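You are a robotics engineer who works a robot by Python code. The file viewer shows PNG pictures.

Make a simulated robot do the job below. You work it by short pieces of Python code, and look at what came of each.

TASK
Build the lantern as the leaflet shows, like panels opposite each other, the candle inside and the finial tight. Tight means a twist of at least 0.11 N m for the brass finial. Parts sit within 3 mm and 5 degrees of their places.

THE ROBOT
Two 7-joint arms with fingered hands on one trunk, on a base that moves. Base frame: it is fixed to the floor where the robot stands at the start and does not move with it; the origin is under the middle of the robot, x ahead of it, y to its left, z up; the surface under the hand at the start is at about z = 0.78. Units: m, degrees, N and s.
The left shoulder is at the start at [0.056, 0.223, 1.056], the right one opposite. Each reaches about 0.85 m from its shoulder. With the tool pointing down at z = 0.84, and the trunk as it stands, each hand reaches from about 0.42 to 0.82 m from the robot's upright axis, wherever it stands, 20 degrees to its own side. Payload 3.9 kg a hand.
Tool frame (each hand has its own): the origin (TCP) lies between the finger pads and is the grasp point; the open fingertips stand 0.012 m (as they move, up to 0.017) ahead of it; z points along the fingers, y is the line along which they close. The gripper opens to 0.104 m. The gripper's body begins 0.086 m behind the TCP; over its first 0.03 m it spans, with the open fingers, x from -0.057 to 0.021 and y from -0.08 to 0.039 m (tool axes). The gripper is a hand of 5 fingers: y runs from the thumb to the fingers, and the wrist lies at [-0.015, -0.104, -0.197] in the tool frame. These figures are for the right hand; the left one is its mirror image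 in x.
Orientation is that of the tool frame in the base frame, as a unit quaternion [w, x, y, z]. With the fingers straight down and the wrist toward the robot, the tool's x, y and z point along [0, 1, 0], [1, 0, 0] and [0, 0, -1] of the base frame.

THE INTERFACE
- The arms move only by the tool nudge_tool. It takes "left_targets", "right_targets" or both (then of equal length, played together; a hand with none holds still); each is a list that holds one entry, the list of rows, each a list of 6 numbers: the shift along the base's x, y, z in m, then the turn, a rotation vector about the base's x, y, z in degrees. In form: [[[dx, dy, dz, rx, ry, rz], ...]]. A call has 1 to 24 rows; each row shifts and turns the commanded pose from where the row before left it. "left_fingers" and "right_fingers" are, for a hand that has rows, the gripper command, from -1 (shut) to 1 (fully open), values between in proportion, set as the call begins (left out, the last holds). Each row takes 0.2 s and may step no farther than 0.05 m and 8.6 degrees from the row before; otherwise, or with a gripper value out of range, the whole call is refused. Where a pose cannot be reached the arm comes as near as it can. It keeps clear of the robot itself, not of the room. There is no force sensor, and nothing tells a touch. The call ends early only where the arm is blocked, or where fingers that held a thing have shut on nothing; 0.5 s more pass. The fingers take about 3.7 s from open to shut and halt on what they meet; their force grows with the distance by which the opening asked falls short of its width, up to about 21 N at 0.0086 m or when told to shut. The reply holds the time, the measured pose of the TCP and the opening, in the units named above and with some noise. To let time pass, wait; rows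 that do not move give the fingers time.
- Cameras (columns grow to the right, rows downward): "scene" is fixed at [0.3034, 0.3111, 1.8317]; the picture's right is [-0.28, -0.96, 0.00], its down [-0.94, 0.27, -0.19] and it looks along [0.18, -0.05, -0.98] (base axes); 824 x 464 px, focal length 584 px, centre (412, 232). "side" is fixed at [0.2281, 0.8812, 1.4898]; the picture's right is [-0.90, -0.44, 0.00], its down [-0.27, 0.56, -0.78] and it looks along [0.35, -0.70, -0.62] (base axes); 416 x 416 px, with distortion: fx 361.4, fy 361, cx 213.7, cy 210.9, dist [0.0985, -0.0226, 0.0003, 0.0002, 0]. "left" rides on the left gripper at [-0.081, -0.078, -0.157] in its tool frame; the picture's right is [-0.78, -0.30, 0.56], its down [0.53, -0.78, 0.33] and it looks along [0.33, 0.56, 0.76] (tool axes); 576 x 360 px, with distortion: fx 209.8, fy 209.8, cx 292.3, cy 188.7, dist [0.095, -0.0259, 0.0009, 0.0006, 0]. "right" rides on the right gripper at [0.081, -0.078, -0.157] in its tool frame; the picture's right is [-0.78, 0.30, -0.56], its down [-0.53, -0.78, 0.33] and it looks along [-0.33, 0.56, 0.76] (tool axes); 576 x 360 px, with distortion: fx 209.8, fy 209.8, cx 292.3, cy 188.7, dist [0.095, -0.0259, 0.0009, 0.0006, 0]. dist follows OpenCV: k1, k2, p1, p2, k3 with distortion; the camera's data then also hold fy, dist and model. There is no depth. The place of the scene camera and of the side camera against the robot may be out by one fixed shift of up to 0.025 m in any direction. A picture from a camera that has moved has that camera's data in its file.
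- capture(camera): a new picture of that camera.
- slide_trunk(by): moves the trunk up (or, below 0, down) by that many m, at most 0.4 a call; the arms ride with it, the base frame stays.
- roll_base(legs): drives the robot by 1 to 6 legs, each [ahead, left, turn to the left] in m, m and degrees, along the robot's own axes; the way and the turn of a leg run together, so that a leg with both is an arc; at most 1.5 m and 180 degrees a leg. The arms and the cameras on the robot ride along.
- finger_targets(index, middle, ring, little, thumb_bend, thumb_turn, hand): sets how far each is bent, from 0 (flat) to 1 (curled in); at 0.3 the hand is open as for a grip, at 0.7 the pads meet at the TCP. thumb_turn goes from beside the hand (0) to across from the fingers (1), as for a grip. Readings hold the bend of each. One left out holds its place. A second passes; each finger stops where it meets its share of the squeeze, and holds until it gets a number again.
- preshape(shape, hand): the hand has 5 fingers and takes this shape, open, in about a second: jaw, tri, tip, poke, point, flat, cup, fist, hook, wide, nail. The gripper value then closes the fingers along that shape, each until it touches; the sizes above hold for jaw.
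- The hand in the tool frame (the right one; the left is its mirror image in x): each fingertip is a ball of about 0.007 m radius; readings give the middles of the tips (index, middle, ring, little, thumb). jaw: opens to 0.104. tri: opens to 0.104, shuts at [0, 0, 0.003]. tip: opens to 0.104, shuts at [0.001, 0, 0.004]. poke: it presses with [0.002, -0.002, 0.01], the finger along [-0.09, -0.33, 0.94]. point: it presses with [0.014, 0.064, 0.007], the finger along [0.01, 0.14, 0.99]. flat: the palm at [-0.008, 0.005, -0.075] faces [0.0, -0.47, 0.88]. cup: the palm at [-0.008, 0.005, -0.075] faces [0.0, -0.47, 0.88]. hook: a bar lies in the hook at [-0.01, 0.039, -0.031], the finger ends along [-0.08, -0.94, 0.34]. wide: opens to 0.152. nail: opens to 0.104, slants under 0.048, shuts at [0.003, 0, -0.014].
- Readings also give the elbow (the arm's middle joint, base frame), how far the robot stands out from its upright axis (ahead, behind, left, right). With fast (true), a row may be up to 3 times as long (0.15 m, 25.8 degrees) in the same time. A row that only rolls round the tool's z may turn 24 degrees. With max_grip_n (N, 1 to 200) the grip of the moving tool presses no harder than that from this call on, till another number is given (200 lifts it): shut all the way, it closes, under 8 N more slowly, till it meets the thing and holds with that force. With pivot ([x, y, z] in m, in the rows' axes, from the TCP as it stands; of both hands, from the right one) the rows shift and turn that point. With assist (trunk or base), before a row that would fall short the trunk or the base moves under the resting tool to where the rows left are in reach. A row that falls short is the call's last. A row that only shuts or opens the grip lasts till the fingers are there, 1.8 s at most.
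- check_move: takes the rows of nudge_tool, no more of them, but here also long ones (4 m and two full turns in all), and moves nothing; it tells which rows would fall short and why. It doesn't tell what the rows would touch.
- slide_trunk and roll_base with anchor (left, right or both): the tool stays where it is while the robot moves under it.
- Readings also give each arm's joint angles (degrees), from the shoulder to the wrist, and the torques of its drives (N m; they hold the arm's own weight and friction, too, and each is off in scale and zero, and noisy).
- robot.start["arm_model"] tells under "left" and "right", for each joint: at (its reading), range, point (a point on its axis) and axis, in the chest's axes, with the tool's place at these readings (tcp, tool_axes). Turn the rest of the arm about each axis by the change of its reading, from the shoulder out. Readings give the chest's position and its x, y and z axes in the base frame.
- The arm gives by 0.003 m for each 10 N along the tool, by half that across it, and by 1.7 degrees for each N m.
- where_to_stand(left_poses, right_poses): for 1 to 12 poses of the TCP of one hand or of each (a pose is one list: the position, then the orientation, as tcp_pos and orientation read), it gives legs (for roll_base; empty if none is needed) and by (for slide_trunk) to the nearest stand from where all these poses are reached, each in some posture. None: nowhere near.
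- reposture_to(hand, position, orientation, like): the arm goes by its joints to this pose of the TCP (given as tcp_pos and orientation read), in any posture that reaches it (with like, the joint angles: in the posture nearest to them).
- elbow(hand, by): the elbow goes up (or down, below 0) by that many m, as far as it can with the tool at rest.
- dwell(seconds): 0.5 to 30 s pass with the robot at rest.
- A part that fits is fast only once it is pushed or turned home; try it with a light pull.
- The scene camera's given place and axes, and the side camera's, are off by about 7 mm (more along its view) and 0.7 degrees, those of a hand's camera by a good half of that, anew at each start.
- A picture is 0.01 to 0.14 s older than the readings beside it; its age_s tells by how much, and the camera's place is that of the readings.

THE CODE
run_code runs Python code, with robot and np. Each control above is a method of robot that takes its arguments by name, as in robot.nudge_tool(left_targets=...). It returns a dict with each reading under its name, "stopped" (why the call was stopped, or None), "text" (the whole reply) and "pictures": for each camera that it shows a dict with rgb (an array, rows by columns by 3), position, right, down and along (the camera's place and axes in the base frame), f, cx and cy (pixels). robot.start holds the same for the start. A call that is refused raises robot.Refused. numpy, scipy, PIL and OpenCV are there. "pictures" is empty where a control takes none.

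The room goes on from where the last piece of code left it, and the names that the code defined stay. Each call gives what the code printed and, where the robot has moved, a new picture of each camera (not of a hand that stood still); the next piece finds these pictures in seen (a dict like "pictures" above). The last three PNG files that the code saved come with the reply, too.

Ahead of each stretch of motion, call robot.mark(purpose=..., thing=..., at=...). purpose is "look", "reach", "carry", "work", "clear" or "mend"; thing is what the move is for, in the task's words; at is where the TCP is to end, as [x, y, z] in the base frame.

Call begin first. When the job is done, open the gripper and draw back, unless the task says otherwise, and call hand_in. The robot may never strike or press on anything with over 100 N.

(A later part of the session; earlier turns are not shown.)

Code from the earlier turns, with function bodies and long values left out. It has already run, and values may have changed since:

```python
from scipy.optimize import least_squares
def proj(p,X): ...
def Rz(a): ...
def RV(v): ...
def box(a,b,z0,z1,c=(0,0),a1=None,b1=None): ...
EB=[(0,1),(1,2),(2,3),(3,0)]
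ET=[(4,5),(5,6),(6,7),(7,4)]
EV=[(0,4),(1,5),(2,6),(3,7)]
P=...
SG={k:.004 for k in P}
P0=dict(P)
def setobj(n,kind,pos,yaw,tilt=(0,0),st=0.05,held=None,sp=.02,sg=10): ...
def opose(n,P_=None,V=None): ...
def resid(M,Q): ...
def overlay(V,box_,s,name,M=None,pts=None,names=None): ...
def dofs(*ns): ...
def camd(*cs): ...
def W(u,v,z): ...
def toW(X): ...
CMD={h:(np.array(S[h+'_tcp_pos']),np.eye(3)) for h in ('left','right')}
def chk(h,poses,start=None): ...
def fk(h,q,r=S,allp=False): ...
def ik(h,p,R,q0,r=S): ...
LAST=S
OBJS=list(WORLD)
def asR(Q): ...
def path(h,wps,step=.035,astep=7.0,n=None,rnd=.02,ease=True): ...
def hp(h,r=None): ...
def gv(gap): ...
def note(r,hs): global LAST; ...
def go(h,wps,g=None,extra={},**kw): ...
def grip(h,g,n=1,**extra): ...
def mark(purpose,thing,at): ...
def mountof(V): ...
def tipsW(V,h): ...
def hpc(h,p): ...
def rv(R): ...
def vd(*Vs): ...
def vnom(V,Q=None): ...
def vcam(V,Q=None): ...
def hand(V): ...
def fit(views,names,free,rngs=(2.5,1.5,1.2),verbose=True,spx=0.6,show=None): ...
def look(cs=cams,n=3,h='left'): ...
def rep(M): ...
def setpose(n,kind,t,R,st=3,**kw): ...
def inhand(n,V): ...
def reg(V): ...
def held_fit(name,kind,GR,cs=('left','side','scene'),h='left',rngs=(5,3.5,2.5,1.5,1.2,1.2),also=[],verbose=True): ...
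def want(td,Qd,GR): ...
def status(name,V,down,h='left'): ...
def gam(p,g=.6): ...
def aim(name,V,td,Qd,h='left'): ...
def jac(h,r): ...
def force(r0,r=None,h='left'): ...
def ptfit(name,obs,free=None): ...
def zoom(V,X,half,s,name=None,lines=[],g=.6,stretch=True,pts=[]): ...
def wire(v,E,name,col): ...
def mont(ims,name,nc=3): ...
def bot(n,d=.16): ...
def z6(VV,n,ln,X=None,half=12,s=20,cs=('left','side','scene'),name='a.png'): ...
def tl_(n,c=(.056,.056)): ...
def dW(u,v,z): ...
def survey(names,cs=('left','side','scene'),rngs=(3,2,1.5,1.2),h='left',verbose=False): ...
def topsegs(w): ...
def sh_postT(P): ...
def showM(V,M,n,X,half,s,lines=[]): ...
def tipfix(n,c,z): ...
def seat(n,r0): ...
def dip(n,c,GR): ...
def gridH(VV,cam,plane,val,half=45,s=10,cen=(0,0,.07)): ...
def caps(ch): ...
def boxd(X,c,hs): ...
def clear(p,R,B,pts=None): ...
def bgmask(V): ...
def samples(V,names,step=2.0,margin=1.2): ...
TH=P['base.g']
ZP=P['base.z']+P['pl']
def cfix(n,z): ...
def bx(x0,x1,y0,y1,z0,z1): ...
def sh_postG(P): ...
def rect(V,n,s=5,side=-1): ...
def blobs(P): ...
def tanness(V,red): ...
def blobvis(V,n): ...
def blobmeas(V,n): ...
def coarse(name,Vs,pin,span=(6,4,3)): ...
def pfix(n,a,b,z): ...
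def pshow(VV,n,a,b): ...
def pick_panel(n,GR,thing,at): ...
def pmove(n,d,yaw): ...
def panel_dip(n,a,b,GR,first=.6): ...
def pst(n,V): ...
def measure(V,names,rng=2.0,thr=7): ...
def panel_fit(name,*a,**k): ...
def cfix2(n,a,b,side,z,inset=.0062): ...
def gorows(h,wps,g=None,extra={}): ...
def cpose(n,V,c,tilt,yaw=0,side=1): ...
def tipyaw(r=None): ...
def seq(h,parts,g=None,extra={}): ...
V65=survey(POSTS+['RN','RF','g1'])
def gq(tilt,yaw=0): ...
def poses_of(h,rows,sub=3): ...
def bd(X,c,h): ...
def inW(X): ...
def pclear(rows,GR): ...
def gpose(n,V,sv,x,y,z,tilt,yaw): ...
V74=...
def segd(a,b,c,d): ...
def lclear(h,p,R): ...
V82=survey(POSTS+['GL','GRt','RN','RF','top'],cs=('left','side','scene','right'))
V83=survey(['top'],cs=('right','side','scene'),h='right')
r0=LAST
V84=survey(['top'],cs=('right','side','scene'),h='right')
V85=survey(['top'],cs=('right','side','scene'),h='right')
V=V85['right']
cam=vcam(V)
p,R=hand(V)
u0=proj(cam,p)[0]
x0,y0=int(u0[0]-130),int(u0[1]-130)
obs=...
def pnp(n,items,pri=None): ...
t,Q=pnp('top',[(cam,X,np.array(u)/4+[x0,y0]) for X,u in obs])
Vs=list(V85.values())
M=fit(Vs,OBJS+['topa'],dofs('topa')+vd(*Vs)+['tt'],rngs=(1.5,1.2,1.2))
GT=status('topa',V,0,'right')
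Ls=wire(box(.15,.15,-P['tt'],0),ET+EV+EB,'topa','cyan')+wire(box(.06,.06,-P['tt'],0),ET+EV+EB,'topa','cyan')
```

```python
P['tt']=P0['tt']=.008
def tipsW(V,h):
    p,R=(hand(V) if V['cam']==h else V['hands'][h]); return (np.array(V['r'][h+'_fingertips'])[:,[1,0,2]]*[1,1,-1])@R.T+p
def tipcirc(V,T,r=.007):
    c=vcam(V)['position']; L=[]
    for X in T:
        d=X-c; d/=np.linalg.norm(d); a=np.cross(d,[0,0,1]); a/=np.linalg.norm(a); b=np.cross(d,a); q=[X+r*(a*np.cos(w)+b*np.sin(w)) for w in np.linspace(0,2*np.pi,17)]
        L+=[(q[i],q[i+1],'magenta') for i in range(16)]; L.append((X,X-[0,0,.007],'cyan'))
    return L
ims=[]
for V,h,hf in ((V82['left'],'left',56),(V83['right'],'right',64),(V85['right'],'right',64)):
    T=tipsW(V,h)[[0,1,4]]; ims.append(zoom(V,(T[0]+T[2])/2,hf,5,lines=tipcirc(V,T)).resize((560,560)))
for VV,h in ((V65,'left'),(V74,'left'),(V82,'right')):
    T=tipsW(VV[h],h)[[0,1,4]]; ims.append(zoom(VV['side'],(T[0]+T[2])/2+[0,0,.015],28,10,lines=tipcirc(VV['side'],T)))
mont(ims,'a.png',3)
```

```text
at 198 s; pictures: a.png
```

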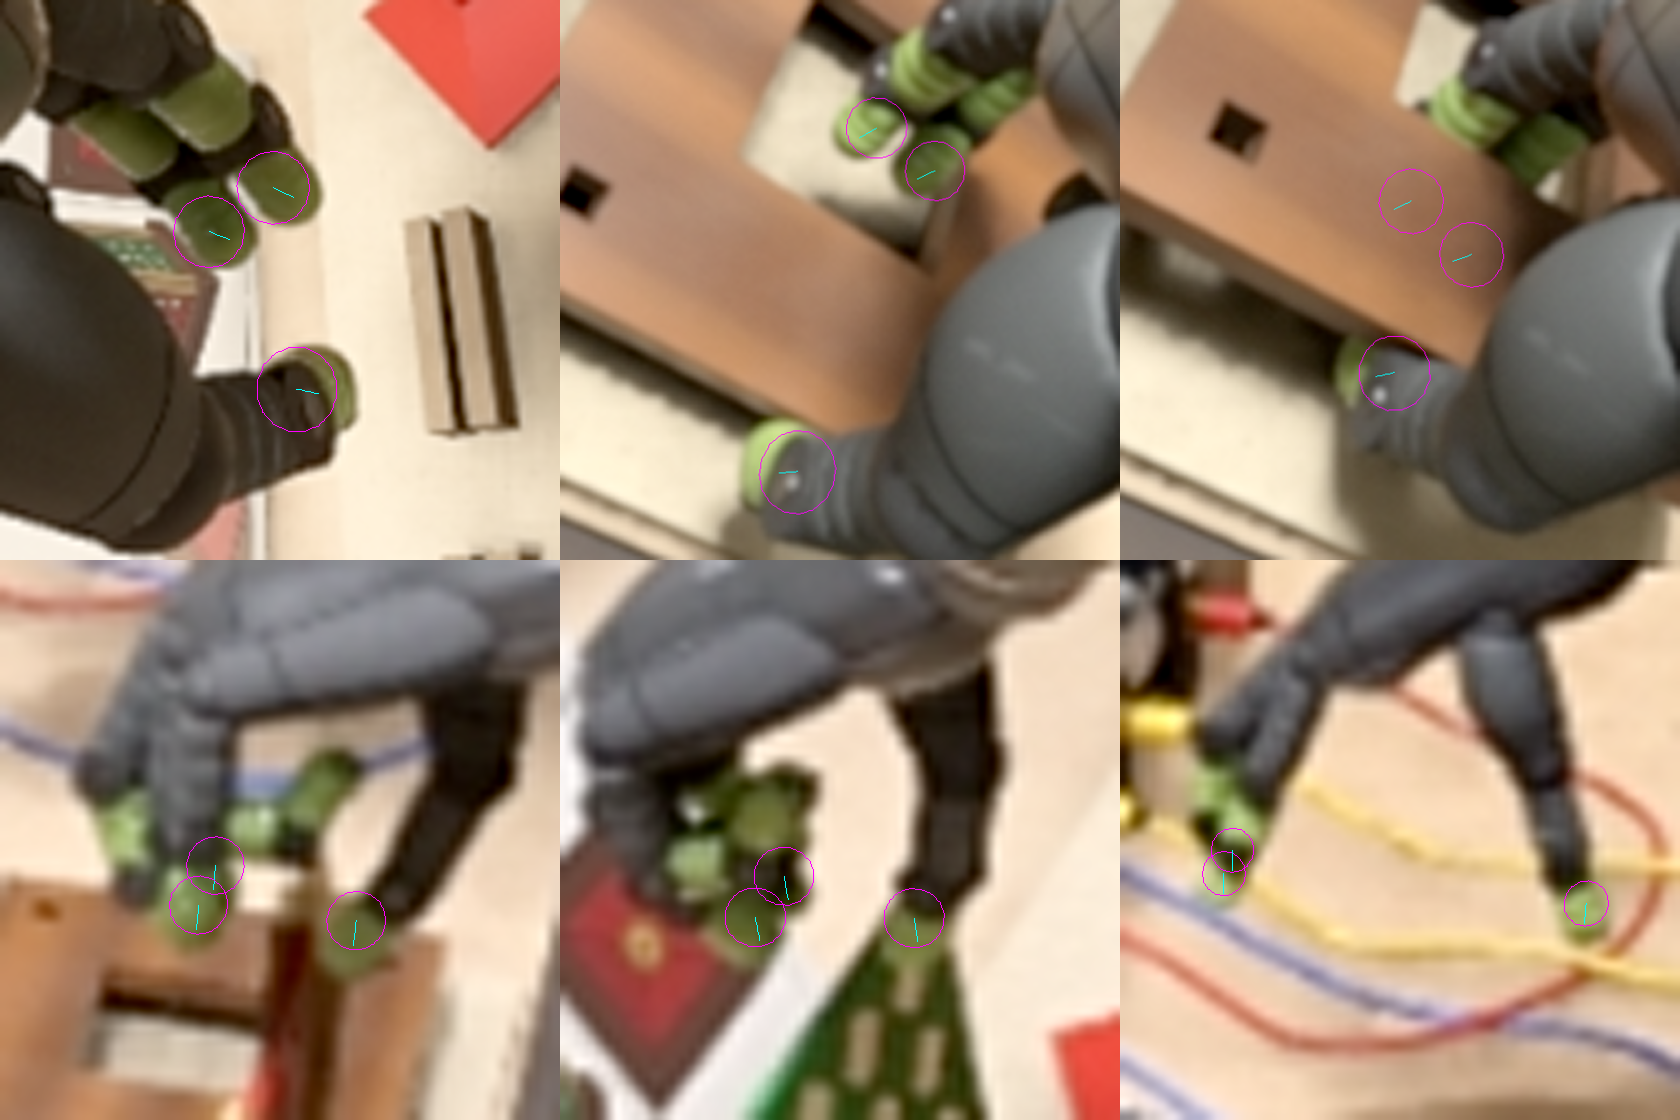

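```python
p=CMD['right'][0].copy()
mark('mend','top plate',p+[0,0,.009])
seq('right',[([(p,None)],dict(n=5,ease=False)),([(p+dW(.0012,0,.0092),None)],dict(n=2,ease=False))],g=gv(.056)); print(LAST['right_fingertips'])
setobj('top','top',W(.001,-.2098,.8096),TH+1.0,st=.3,sp=.004,sg=3); OBJS.append('top')
V86=survey(['top'],cs=('right','side','scene'),h='right',rngs=(4,3,2,1.5,1.2)); GT=inhand('top',V86['right']); print(GT[0],rv(GT[1]))
V=V86['right']; p,R=hand(V)
def topL(n): return wire(box(.15,.15,-P['tt'],0),ET+EV+EB,n,'cyan')+wire(box(.06,.06,-P['tt'],0),ET+EV+EB,n,'cyan')
mont([zoom(V,p,100,4,lines=topL('top')),zoom(V,p,100,4)],'a.png',2)
```

```text
rows 7
right t 200.4 W [-0.0513 -0.2107  0.8116] err mm [-0.7 -1.5  0.3] deg [-0.32 -0.03  0.12] gap 0.0572 q [101.8, 25.5, -101.1, 113.6, -129.7, 74.4, -94.2] tq [15.92, 0.24, 6.34, -0.61, -0.65, -0.12, -0.05]
[[0.0096, 0.0346, 0.0038], [-0.009, 0.0345, 0.0042], [-0.0255, -0.007, -0.0562], [-0.0356, -0.0071, -0.063], [0.0001, -0.0353, 0.0037]]
top top [ 0.0012 -0.2086  0.8101] bot [ 0.0004 -0.2088  0.6601] yaw 2.51 {('right', 200.4): (215, 0.14), ('scene', 200.4): (164, 0.08)}
hand [-0.0508 -0.2102  0.8123] err [-0.5 -0.9  1.1] [-0.3  -0.05  0.14]
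[ 0.052   0.0015 -0.0022] [0.2243 0.3302 2.3621]
at 200 s; pictures: scene, right, side, a.png
```

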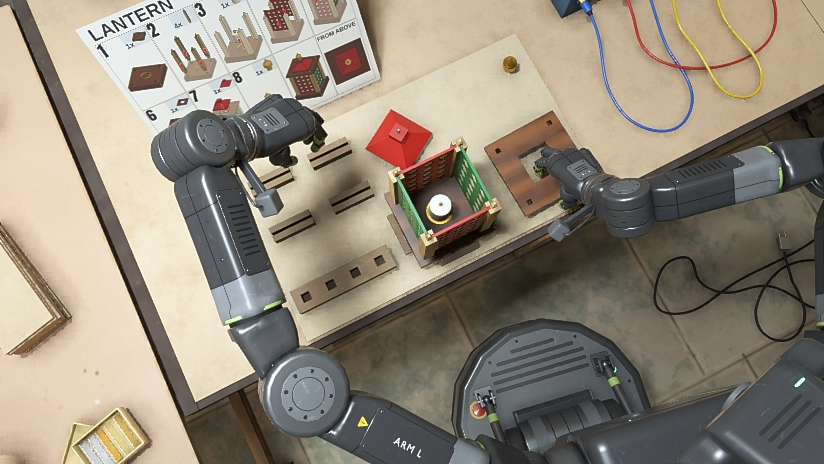

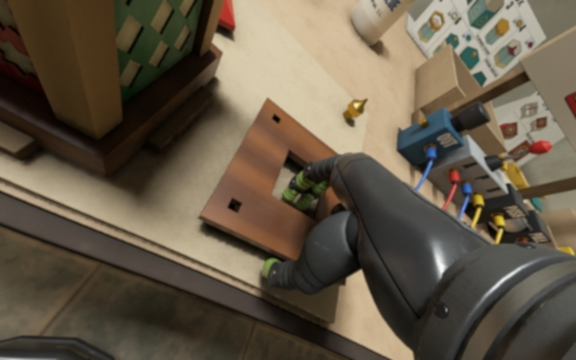

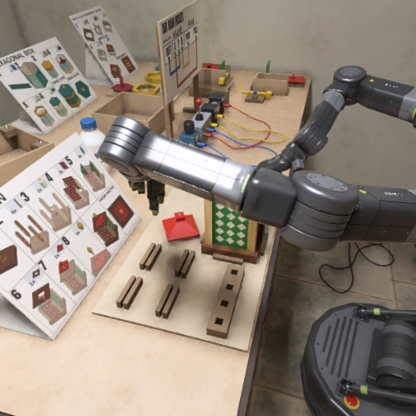

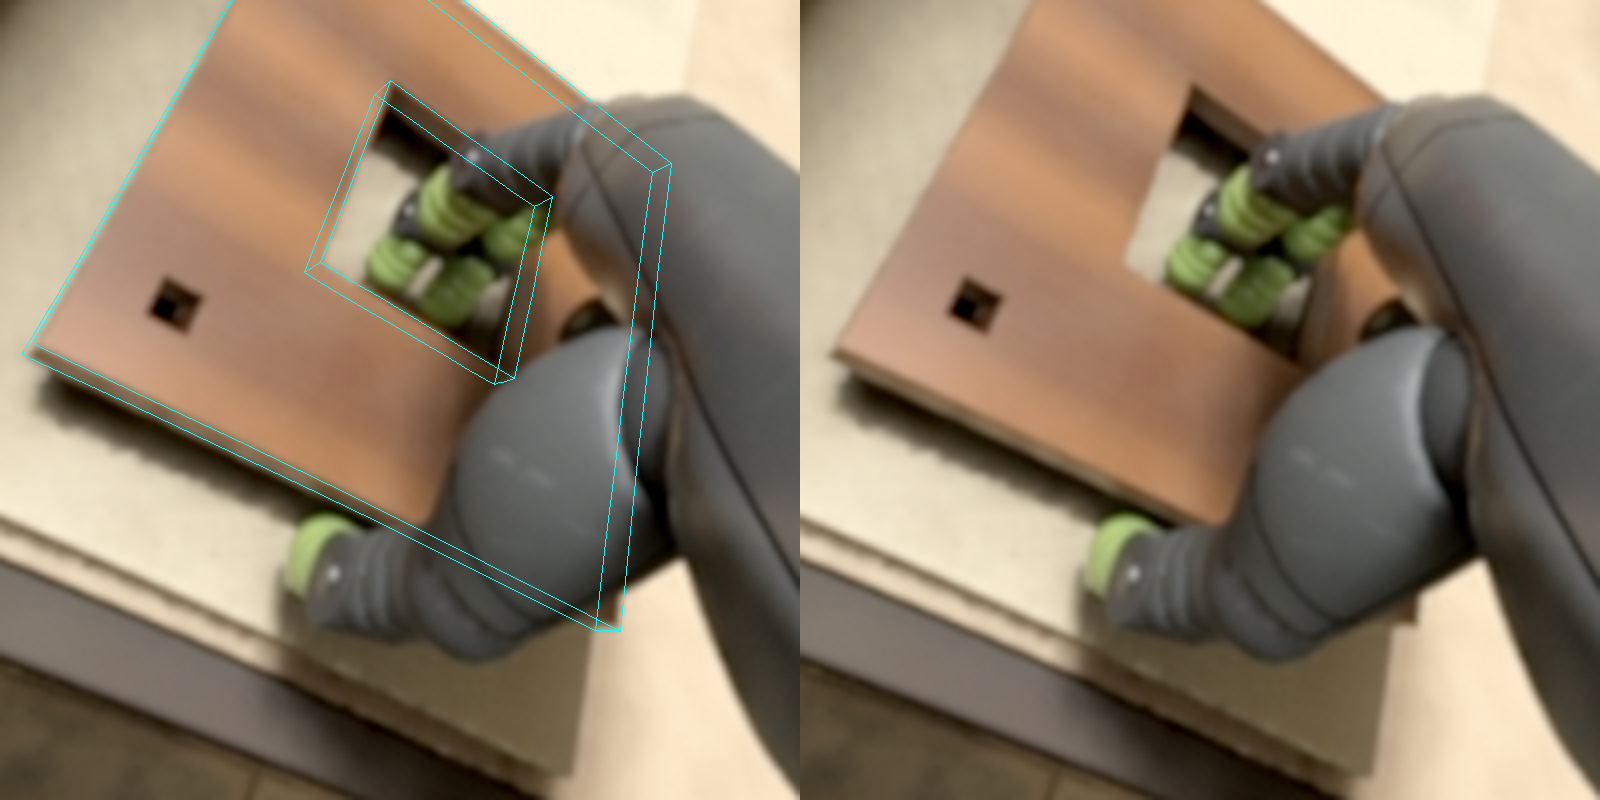

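```python
p,R=CMD['right']; q=p+dW(-.0004,-.0005,.0007)
gorows('right',[(q,Rz(2.4)@R,1),(q,None,2)],g=-1,extra=dict(max_grip_n=9)); print(LAST['right_fingertips'],LAST['right_bend'])
SG['top.a']=SG['top.b']=2
V87=survey(['top'],cs=('right','side','scene'),h='right',rngs=(4,3,2,1.5,1.2)); GT=inhand('top',V87['right']); print(GT[0],rv(GT[1]))
V=V87['right']; p,R=hand(V)
mont([zoom(V,p,100,4,lines=topL('top')),zoom(V,p,100,4)],'a.png',2)
```

```text
right t 201.5 W [-0.0518 -0.2118  0.8125] err mm [-0.7 -2.2  0.5] deg [-0.32 -0.04  0.24] gap 0.0411 q [102.0, 26.5, -101.2, 114.0, -129.4, 72.6, -96.6] tq [15.38, -0.35, 6.2, -0.1, -0.87, -0.02, 0.05]
[[0.0097, 0.0268, 0.0044], [-0.0087, 0.0264, 0.0044], [-0.0255, -0.007, -0.0562], [-0.0366, -0.0074, -0.0629], [-0.0004, -0.0294, 0.0037]] [0.56, 0.55, 0.96, 0.97, 0.53, 1.0]
top top [-0.0004 -0.2088  0.8095] bot [-0.0009 -0.209   0.6595] yaw 2.5 {('right', 201.5): (190, 0.12), ('scene', 201.5): (157, 0.1)}
hand [-0.0517 -0.2109  0.813 ] err [-0.9 -1.1  1. ] [-0.18  0.05  0.08]
[ 0.0514 -0.     -0.0035] [0.0906 0.1455 0.0216]
at 202 s; pictures: scene, right, side, a.png
```

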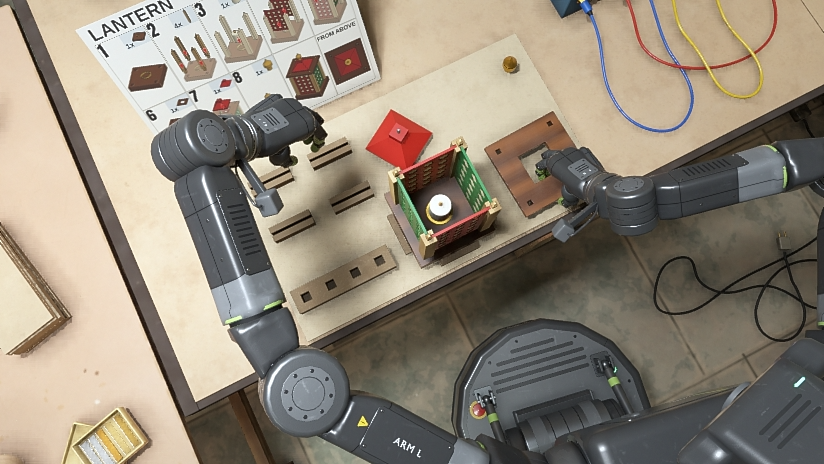

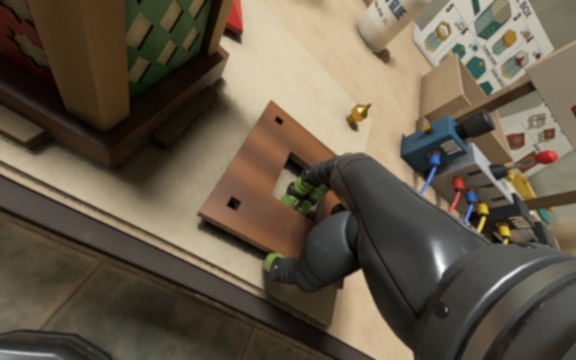

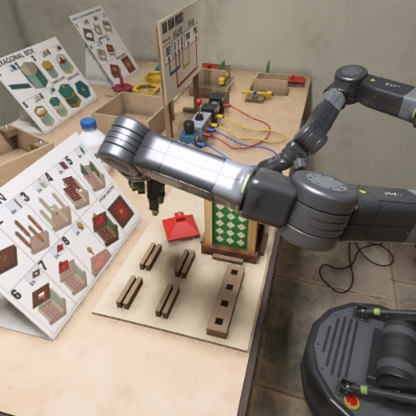

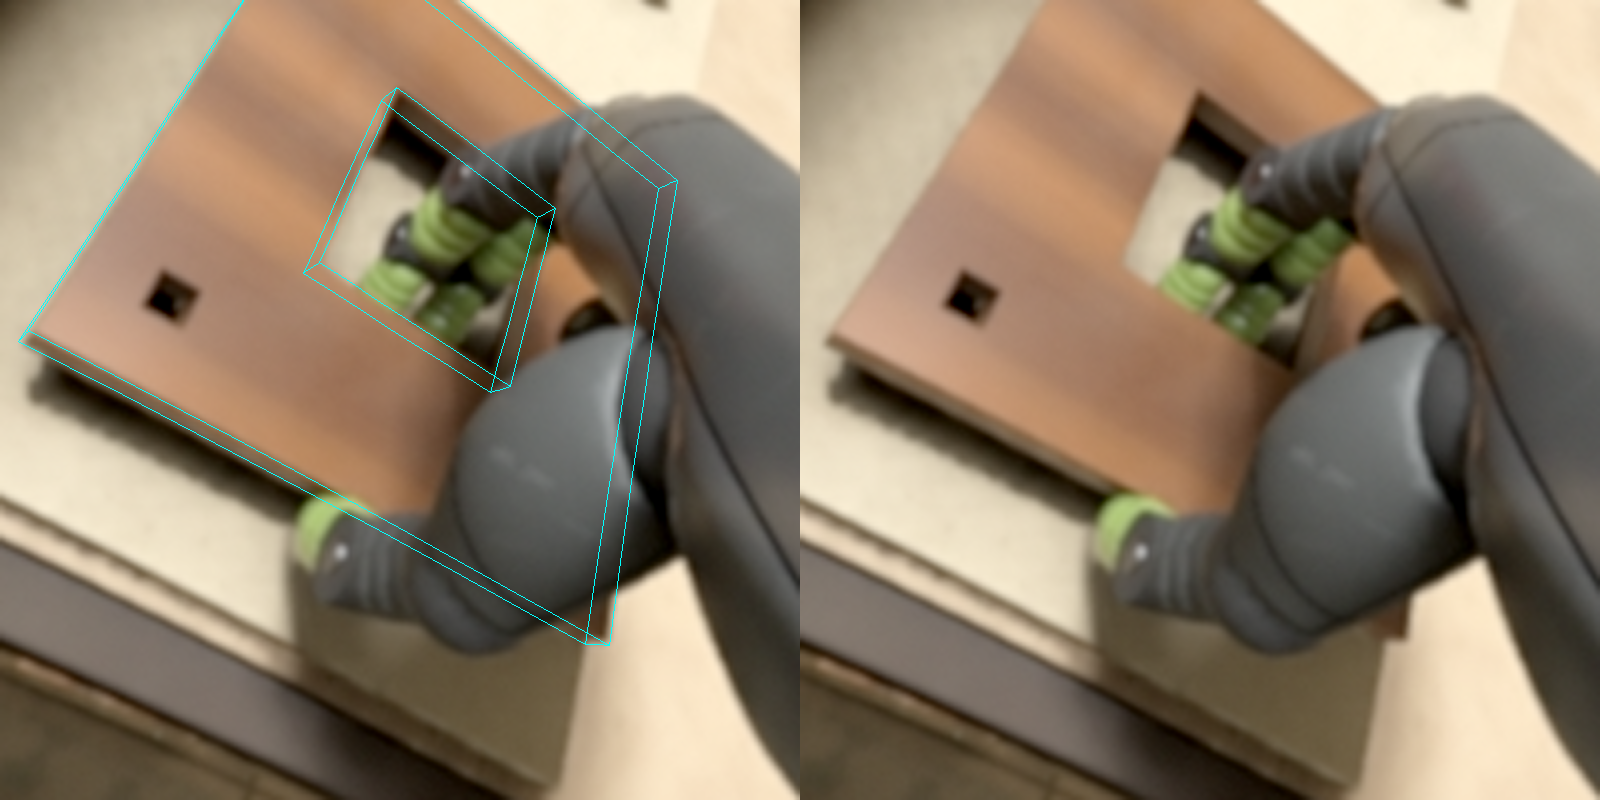

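```python
mark('carry','top plate',W(-.0515,0,.975)); OBJS.remove('top'); r0=LAST
go('right',[(CMD['right'][0]+[0,0,.012],None)],n=3); print(LAST['right_fingertips']); force(r0,h='right')
V88,GT=held_fit('topb','top',GT,cs=('right','side','scene'),h='right')
V=V88['right']; p,R=hand(V)
mont([zoom(V,p,100,4,lines=topL('topb')),zoom(V,p,100,4)],'a.png',2)
```

```text
right t 202.8 W [-0.0515 -0.2113  0.8248] err mm [-0.5 -1.6  0.8] deg [-0.34  0.12  0.08] gap 0.0391 q [103.3, 26.6, -100.2, 114.2, -127.4, 73.2, -97.4] tq [16.68, 0.16, 7.0, -0.76, -0.82, -0.13, 0.0]
[[0.0097, 0.0268, 0.0044], [-0.0087, 0.0264, 0.0044], [-0.0253, -0.0057, -0.0645], [-0.0366, -0.0062, -0.0704], [-0.0004, -0.0294, 0.0037]]
 force [ 1.1 -0.9  2.8] torque [0.18 0.54 0.21]
n 1755 med|e| 0.121
topb x=541.95(0.17) y=-3.75(0.10) z=821.00(0.37) a=0.89(0.19) b=1.86(0.18) g=13.38(0.08)
{('right', 202.8): (187, 0.1), ('scene', 202.8): (156, 0.12)}
 in hand [ 0.0514  0.0002 -0.0043] [1.05   1.7586 0.05  ] | W [-0.     -0.2085  0.821 ] [0.8437 1.8791 2.6245] | hand err [-0.5 -1.1  1.4] [-0.17  0.09  0.18]
at 203 s; pictures: scene, right, side, a.png
```

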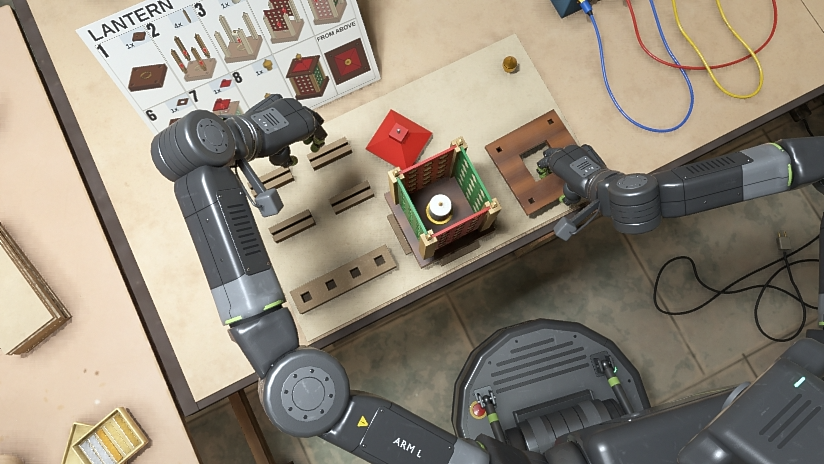

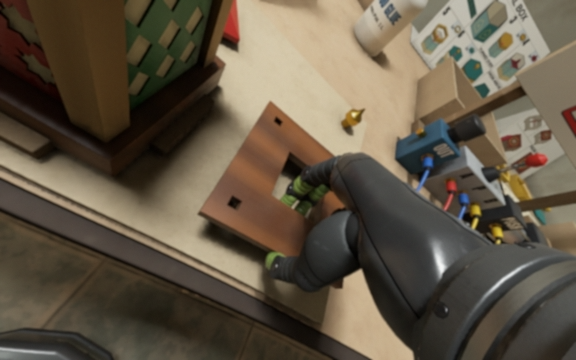

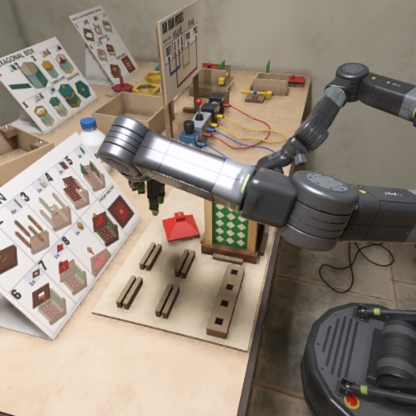

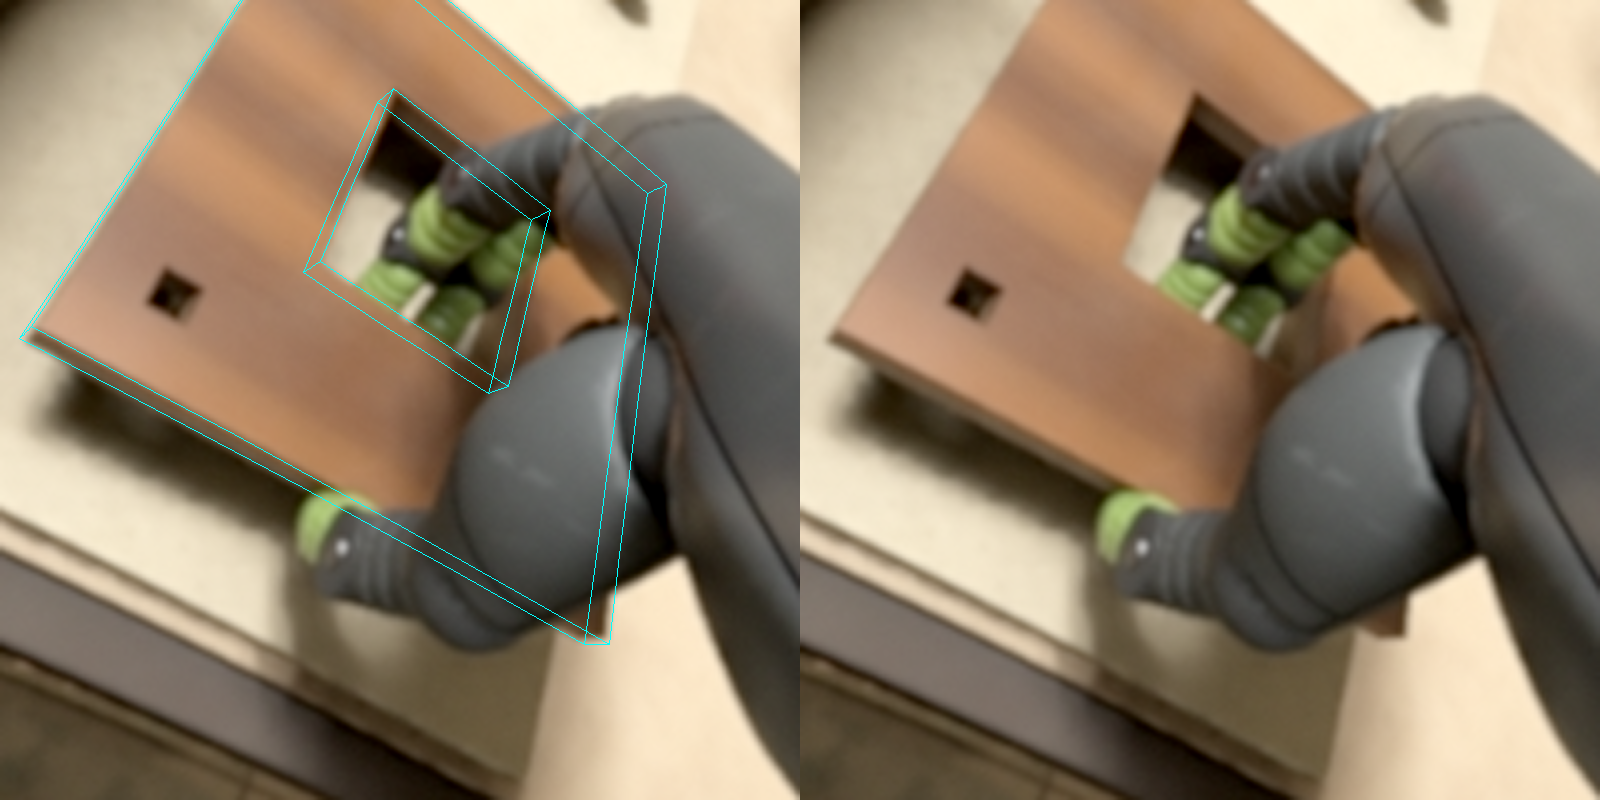

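```python
r=robot.dwell(seconds=1.0); note(r,['right']); print(LAST['right_fingertips'])
V89,GT=held_fit('topc','top',GT,cs=('right','side','scene'),h='right')
```

```text
right t 203.8 W [-0.0514 -0.2113  0.8248] err mm [-0.4 -1.6  0.8] deg [-0.32 -0.04  0.08] gap 0.0391 q [103.3, 26.6, -100.2, 114.2, -127.4, 73.2, -97.4] tq [15.84, -0.1, 6.55, -0.65, -0.94, -0.09, 0.05]
[[0.0097, 0.0268, 0.0044], [-0.0087, 0.0264, 0.0044], [-0.025, -0.0043, -0.065], [-0.0371, -0.0057, -0.0697], [-0.0004, -0.0294, 0.0037]]
n 1756 med|e| 0.124
topc x=542.14(0.17) y=-3.79(0.10) z=821.20(0.38) a=0.83(0.19) b=1.83(0.19) g=13.35(0.08)
{('right', 203.8): (187, 0.09), ('scene', 203.8): (157, 0.13)}
 in hand [ 0.0513  0.0002 -0.0043] [0.9896 1.7449 0.0411] | W [ 0.0001 -0.2085  0.8212] [0.7887 1.8447 2.5994] | hand err [-0.4 -1.2  1.6] [-0.16  0.07  0.16]
at 204 s; pictures: scene, side
```

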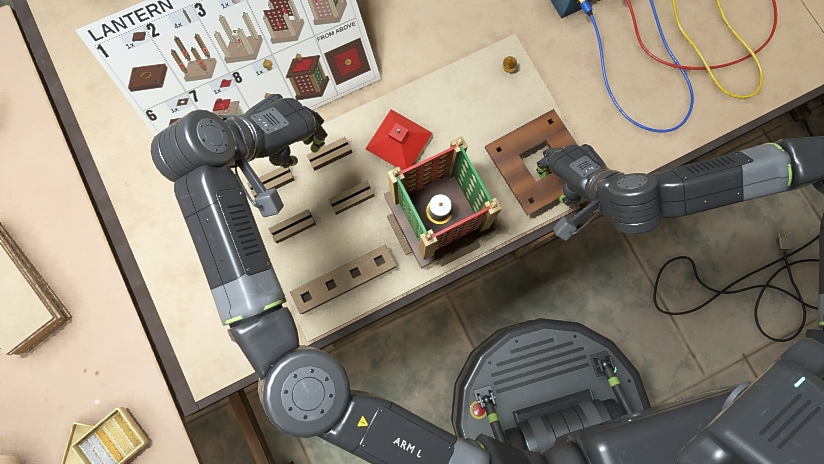

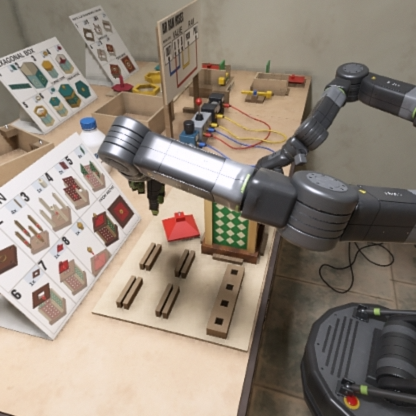

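```python
OFFR=dW(-.0007,-.001,.0013); ZT=ZP+P['tt']
p1,R1=want(W(0,0,ZT+.0162+.006),Rz(P['base.g']),GT); p1=p1-OFFR; p0=CMD['right'][0]
wps=[(W(-.0515,-.19,1.015),R1),(np.r_[p1[:2],1.015],R1),(p1,R1)]
rows,end=path('right',wps,step=.028,rnd=.025); c=robot.check_move(right_targets=[rows]); print(len(rows),c['text'][:60])
print(np.round([toW(p) for p,R in poses_of('right',rows,1)],3))
if c['text'].startswith('every row'):
    go('right',wps,step=.028,rnd=.025); print(LAST['right_fingertips'])
    V90,GT=held_fit('topd','top',GT,cs=('right','left','side','scene'),h='right')
    V=V90['right']; p,R=hand(V)
    mont([zoom(V,p,100,4,lines=topL('topd')),zoom(V90['left'],opose('topd')[0],100,4,lines=topL('topd')),zoom(V90['scene'],opose('topd')[0],80,5,lines=topL('topd'))],'a.png',2)
```

```text
16 every row is in reach
right fingertips at the last pose, as 
[[-0.051 -0.208  0.838]
 [-0.051 -0.206  0.864]
 [-0.051 -0.203  0.89 ]
 [-0.051 -0.2    0.916]
 [-0.051 -0.198  0.942]
 [-0.051 -0.195  0.968]
 [-0.051 -0.192  0.994]
 [-0.051 -0.176  1.013]
 [-0.051 -0.15   1.015]
 [-0.051 -0.124  1.015]
 [-0.051 -0.098  1.015]
 [-0.051 -0.071  1.015]
 [-0.051 -0.045  1.015]
 [-0.051 -0.019  1.015]
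 [-0.051 -0.001  1.005]
 [-0.051  0.001  0.995]]
right t 207.4 W [-0.0498 -0.0002  0.995 ] err mm [ 1.1 -0.9  0. ] deg [-0.33  0.18  0.16] gap 0.0391 q [122.9, -10.1, -88.1, 83.7, -105.3, 86.9, -96.1] tq [14.9, 3.8, 5.82, -2.82, -1.09, -0.15, 0.02]
[[0.0097, 0.0268, 0.0044], [-0.0087, 0.0264, 0.0044], [-0.025, -0.0043, -0.065], [-0.0371, -0.0057, -0.0697], [-0.0004, -0.0294, 0.0037]]
n 1194 med|e| 0.138
topd x=504.14(0.17) y=200.88(0.12) z=991.05(0.49) a=0.21(0.21) b=-0.14(0.17) g=11.25(0.08)
{('right', 207.4): (179, 0.21), ('scene', 207.4): (179, 0.12)}
 in hand [ 0.052  -0.0003 -0.0052] [1.3577 1.3046 0.4237] | W [ 0.001  -0.0004  0.9911] [ 0.2098 -0.1438  0.5022] | hand err [-0.3 -1.  -0. ] [-0.15  0.29  0.11]
at 207 s; pictures: scene, right, side, a.png
```

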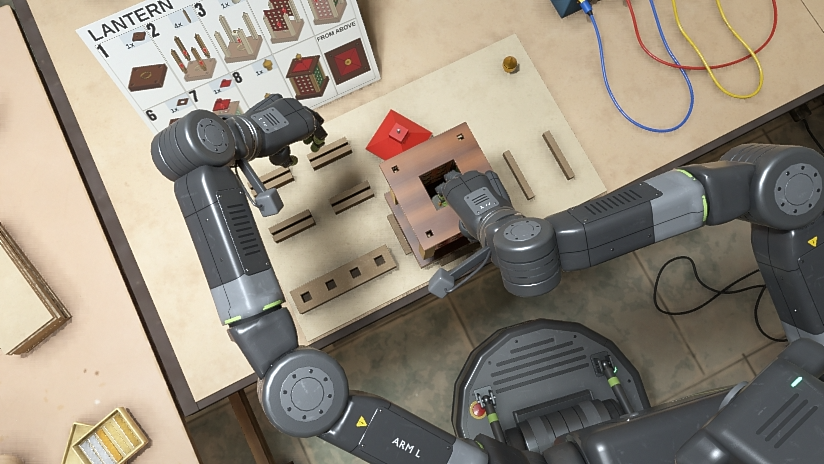

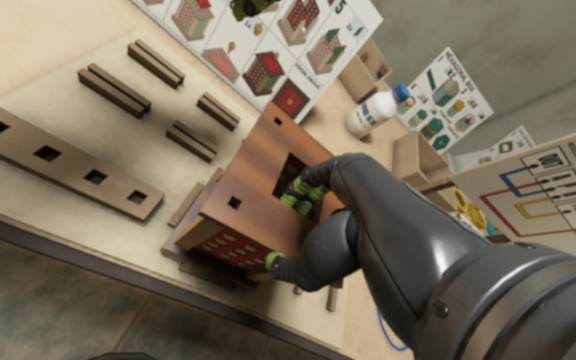

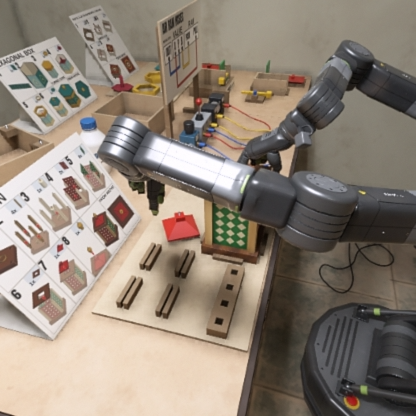

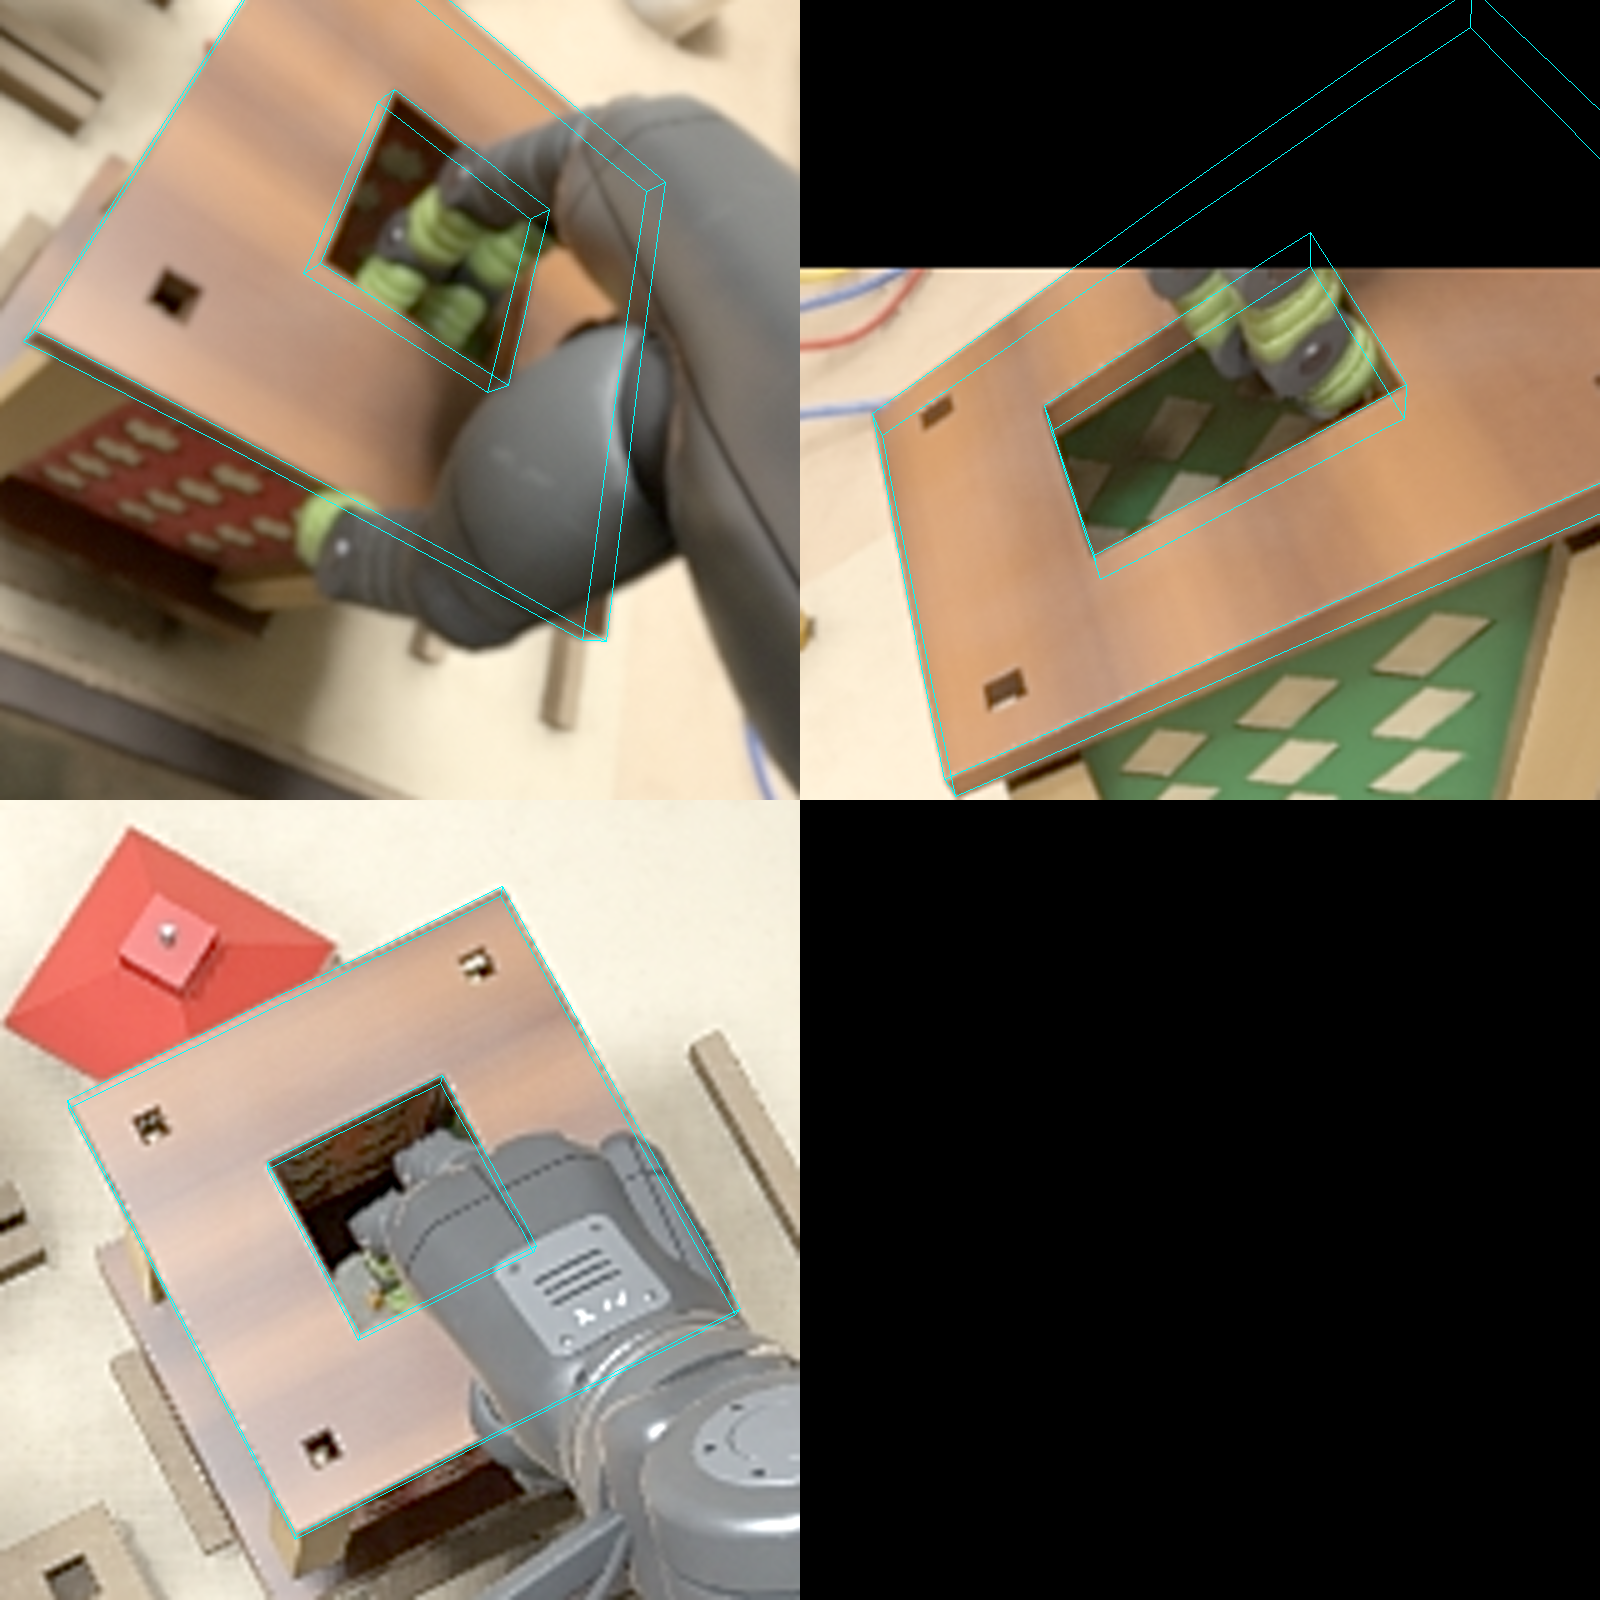

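```python
V=V90['right']; r0=LAST; Qd=Rz(P['base.g'])
wa=aim('topd',V,W(-.0002,.0001,.9885),Qd,'right'); wb=aim('topd',V,W(-.0002,.0001,ZT-.0003),Qd,'right')
gorows('right',[wa+(1,),wb+(5,)]); force(r0,h='right'); print(LAST['right_fingertips'])
V91,GT=held_fit('tope','top',GT,cs=('right','left','side','scene'),h='right')
V=V91['right']; p,R=hand(V)
mont([zoom(V,p,100,4,lines=topL('tope')),zoom(V91['left'],opose('tope')[0]+dW(-.02,.05,0),100,4,lines=topL('tope')),zoom(V91['scene'],opose('tope')[0],80,5,lines=topL('tope'))],'a.png',2)
```

```text
right t 208.9 W [-0.0516 -0.0005  0.9777] err mm [ 0.8 -2.3  2.6] deg [-0.11  0.24  0.17] gap 0.0391 q [121.5, -10.4, -89.6, 84.9, -106.5, 86.2, -93.8] tq [13.66, 3.67, 5.01, -2.43, -0.79, 0.02, 0.02]
 force [-0.3 -0.7 -2.7] torque [ 0.05 -0.04 -0.02]
[[0.0097, 0.0268, 0.0044], [-0.0087, 0.0264, 0.0044], [-0.025, -0.0043, -0.065], [-0.0371, -0.0057, -0.0697], [-0.0004, -0.0294, 0.0037]]
n 1158 med|e| 0.143
tope x=502.37(0.17) y=201.42(0.12) z=972.97(0.46) a=0.03(0.21) b=-0.22(0.17) g=10.84(0.09)
{('right', 208.9): (158, 0.19), ('scene', 208.9): (176, 0.13)}
 in hand [ 0.0521 -0.0005 -0.0052] [1.2101 1.2147 0.4267] | W [-0.0007  0.0005  0.973 ] [ 0.0255 -0.221   0.0857] | hand err [-0.9 -0.5  1.8] [0.02 0.16 0.19]
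at 209 s; pictures: scene, right, side, a.png
```

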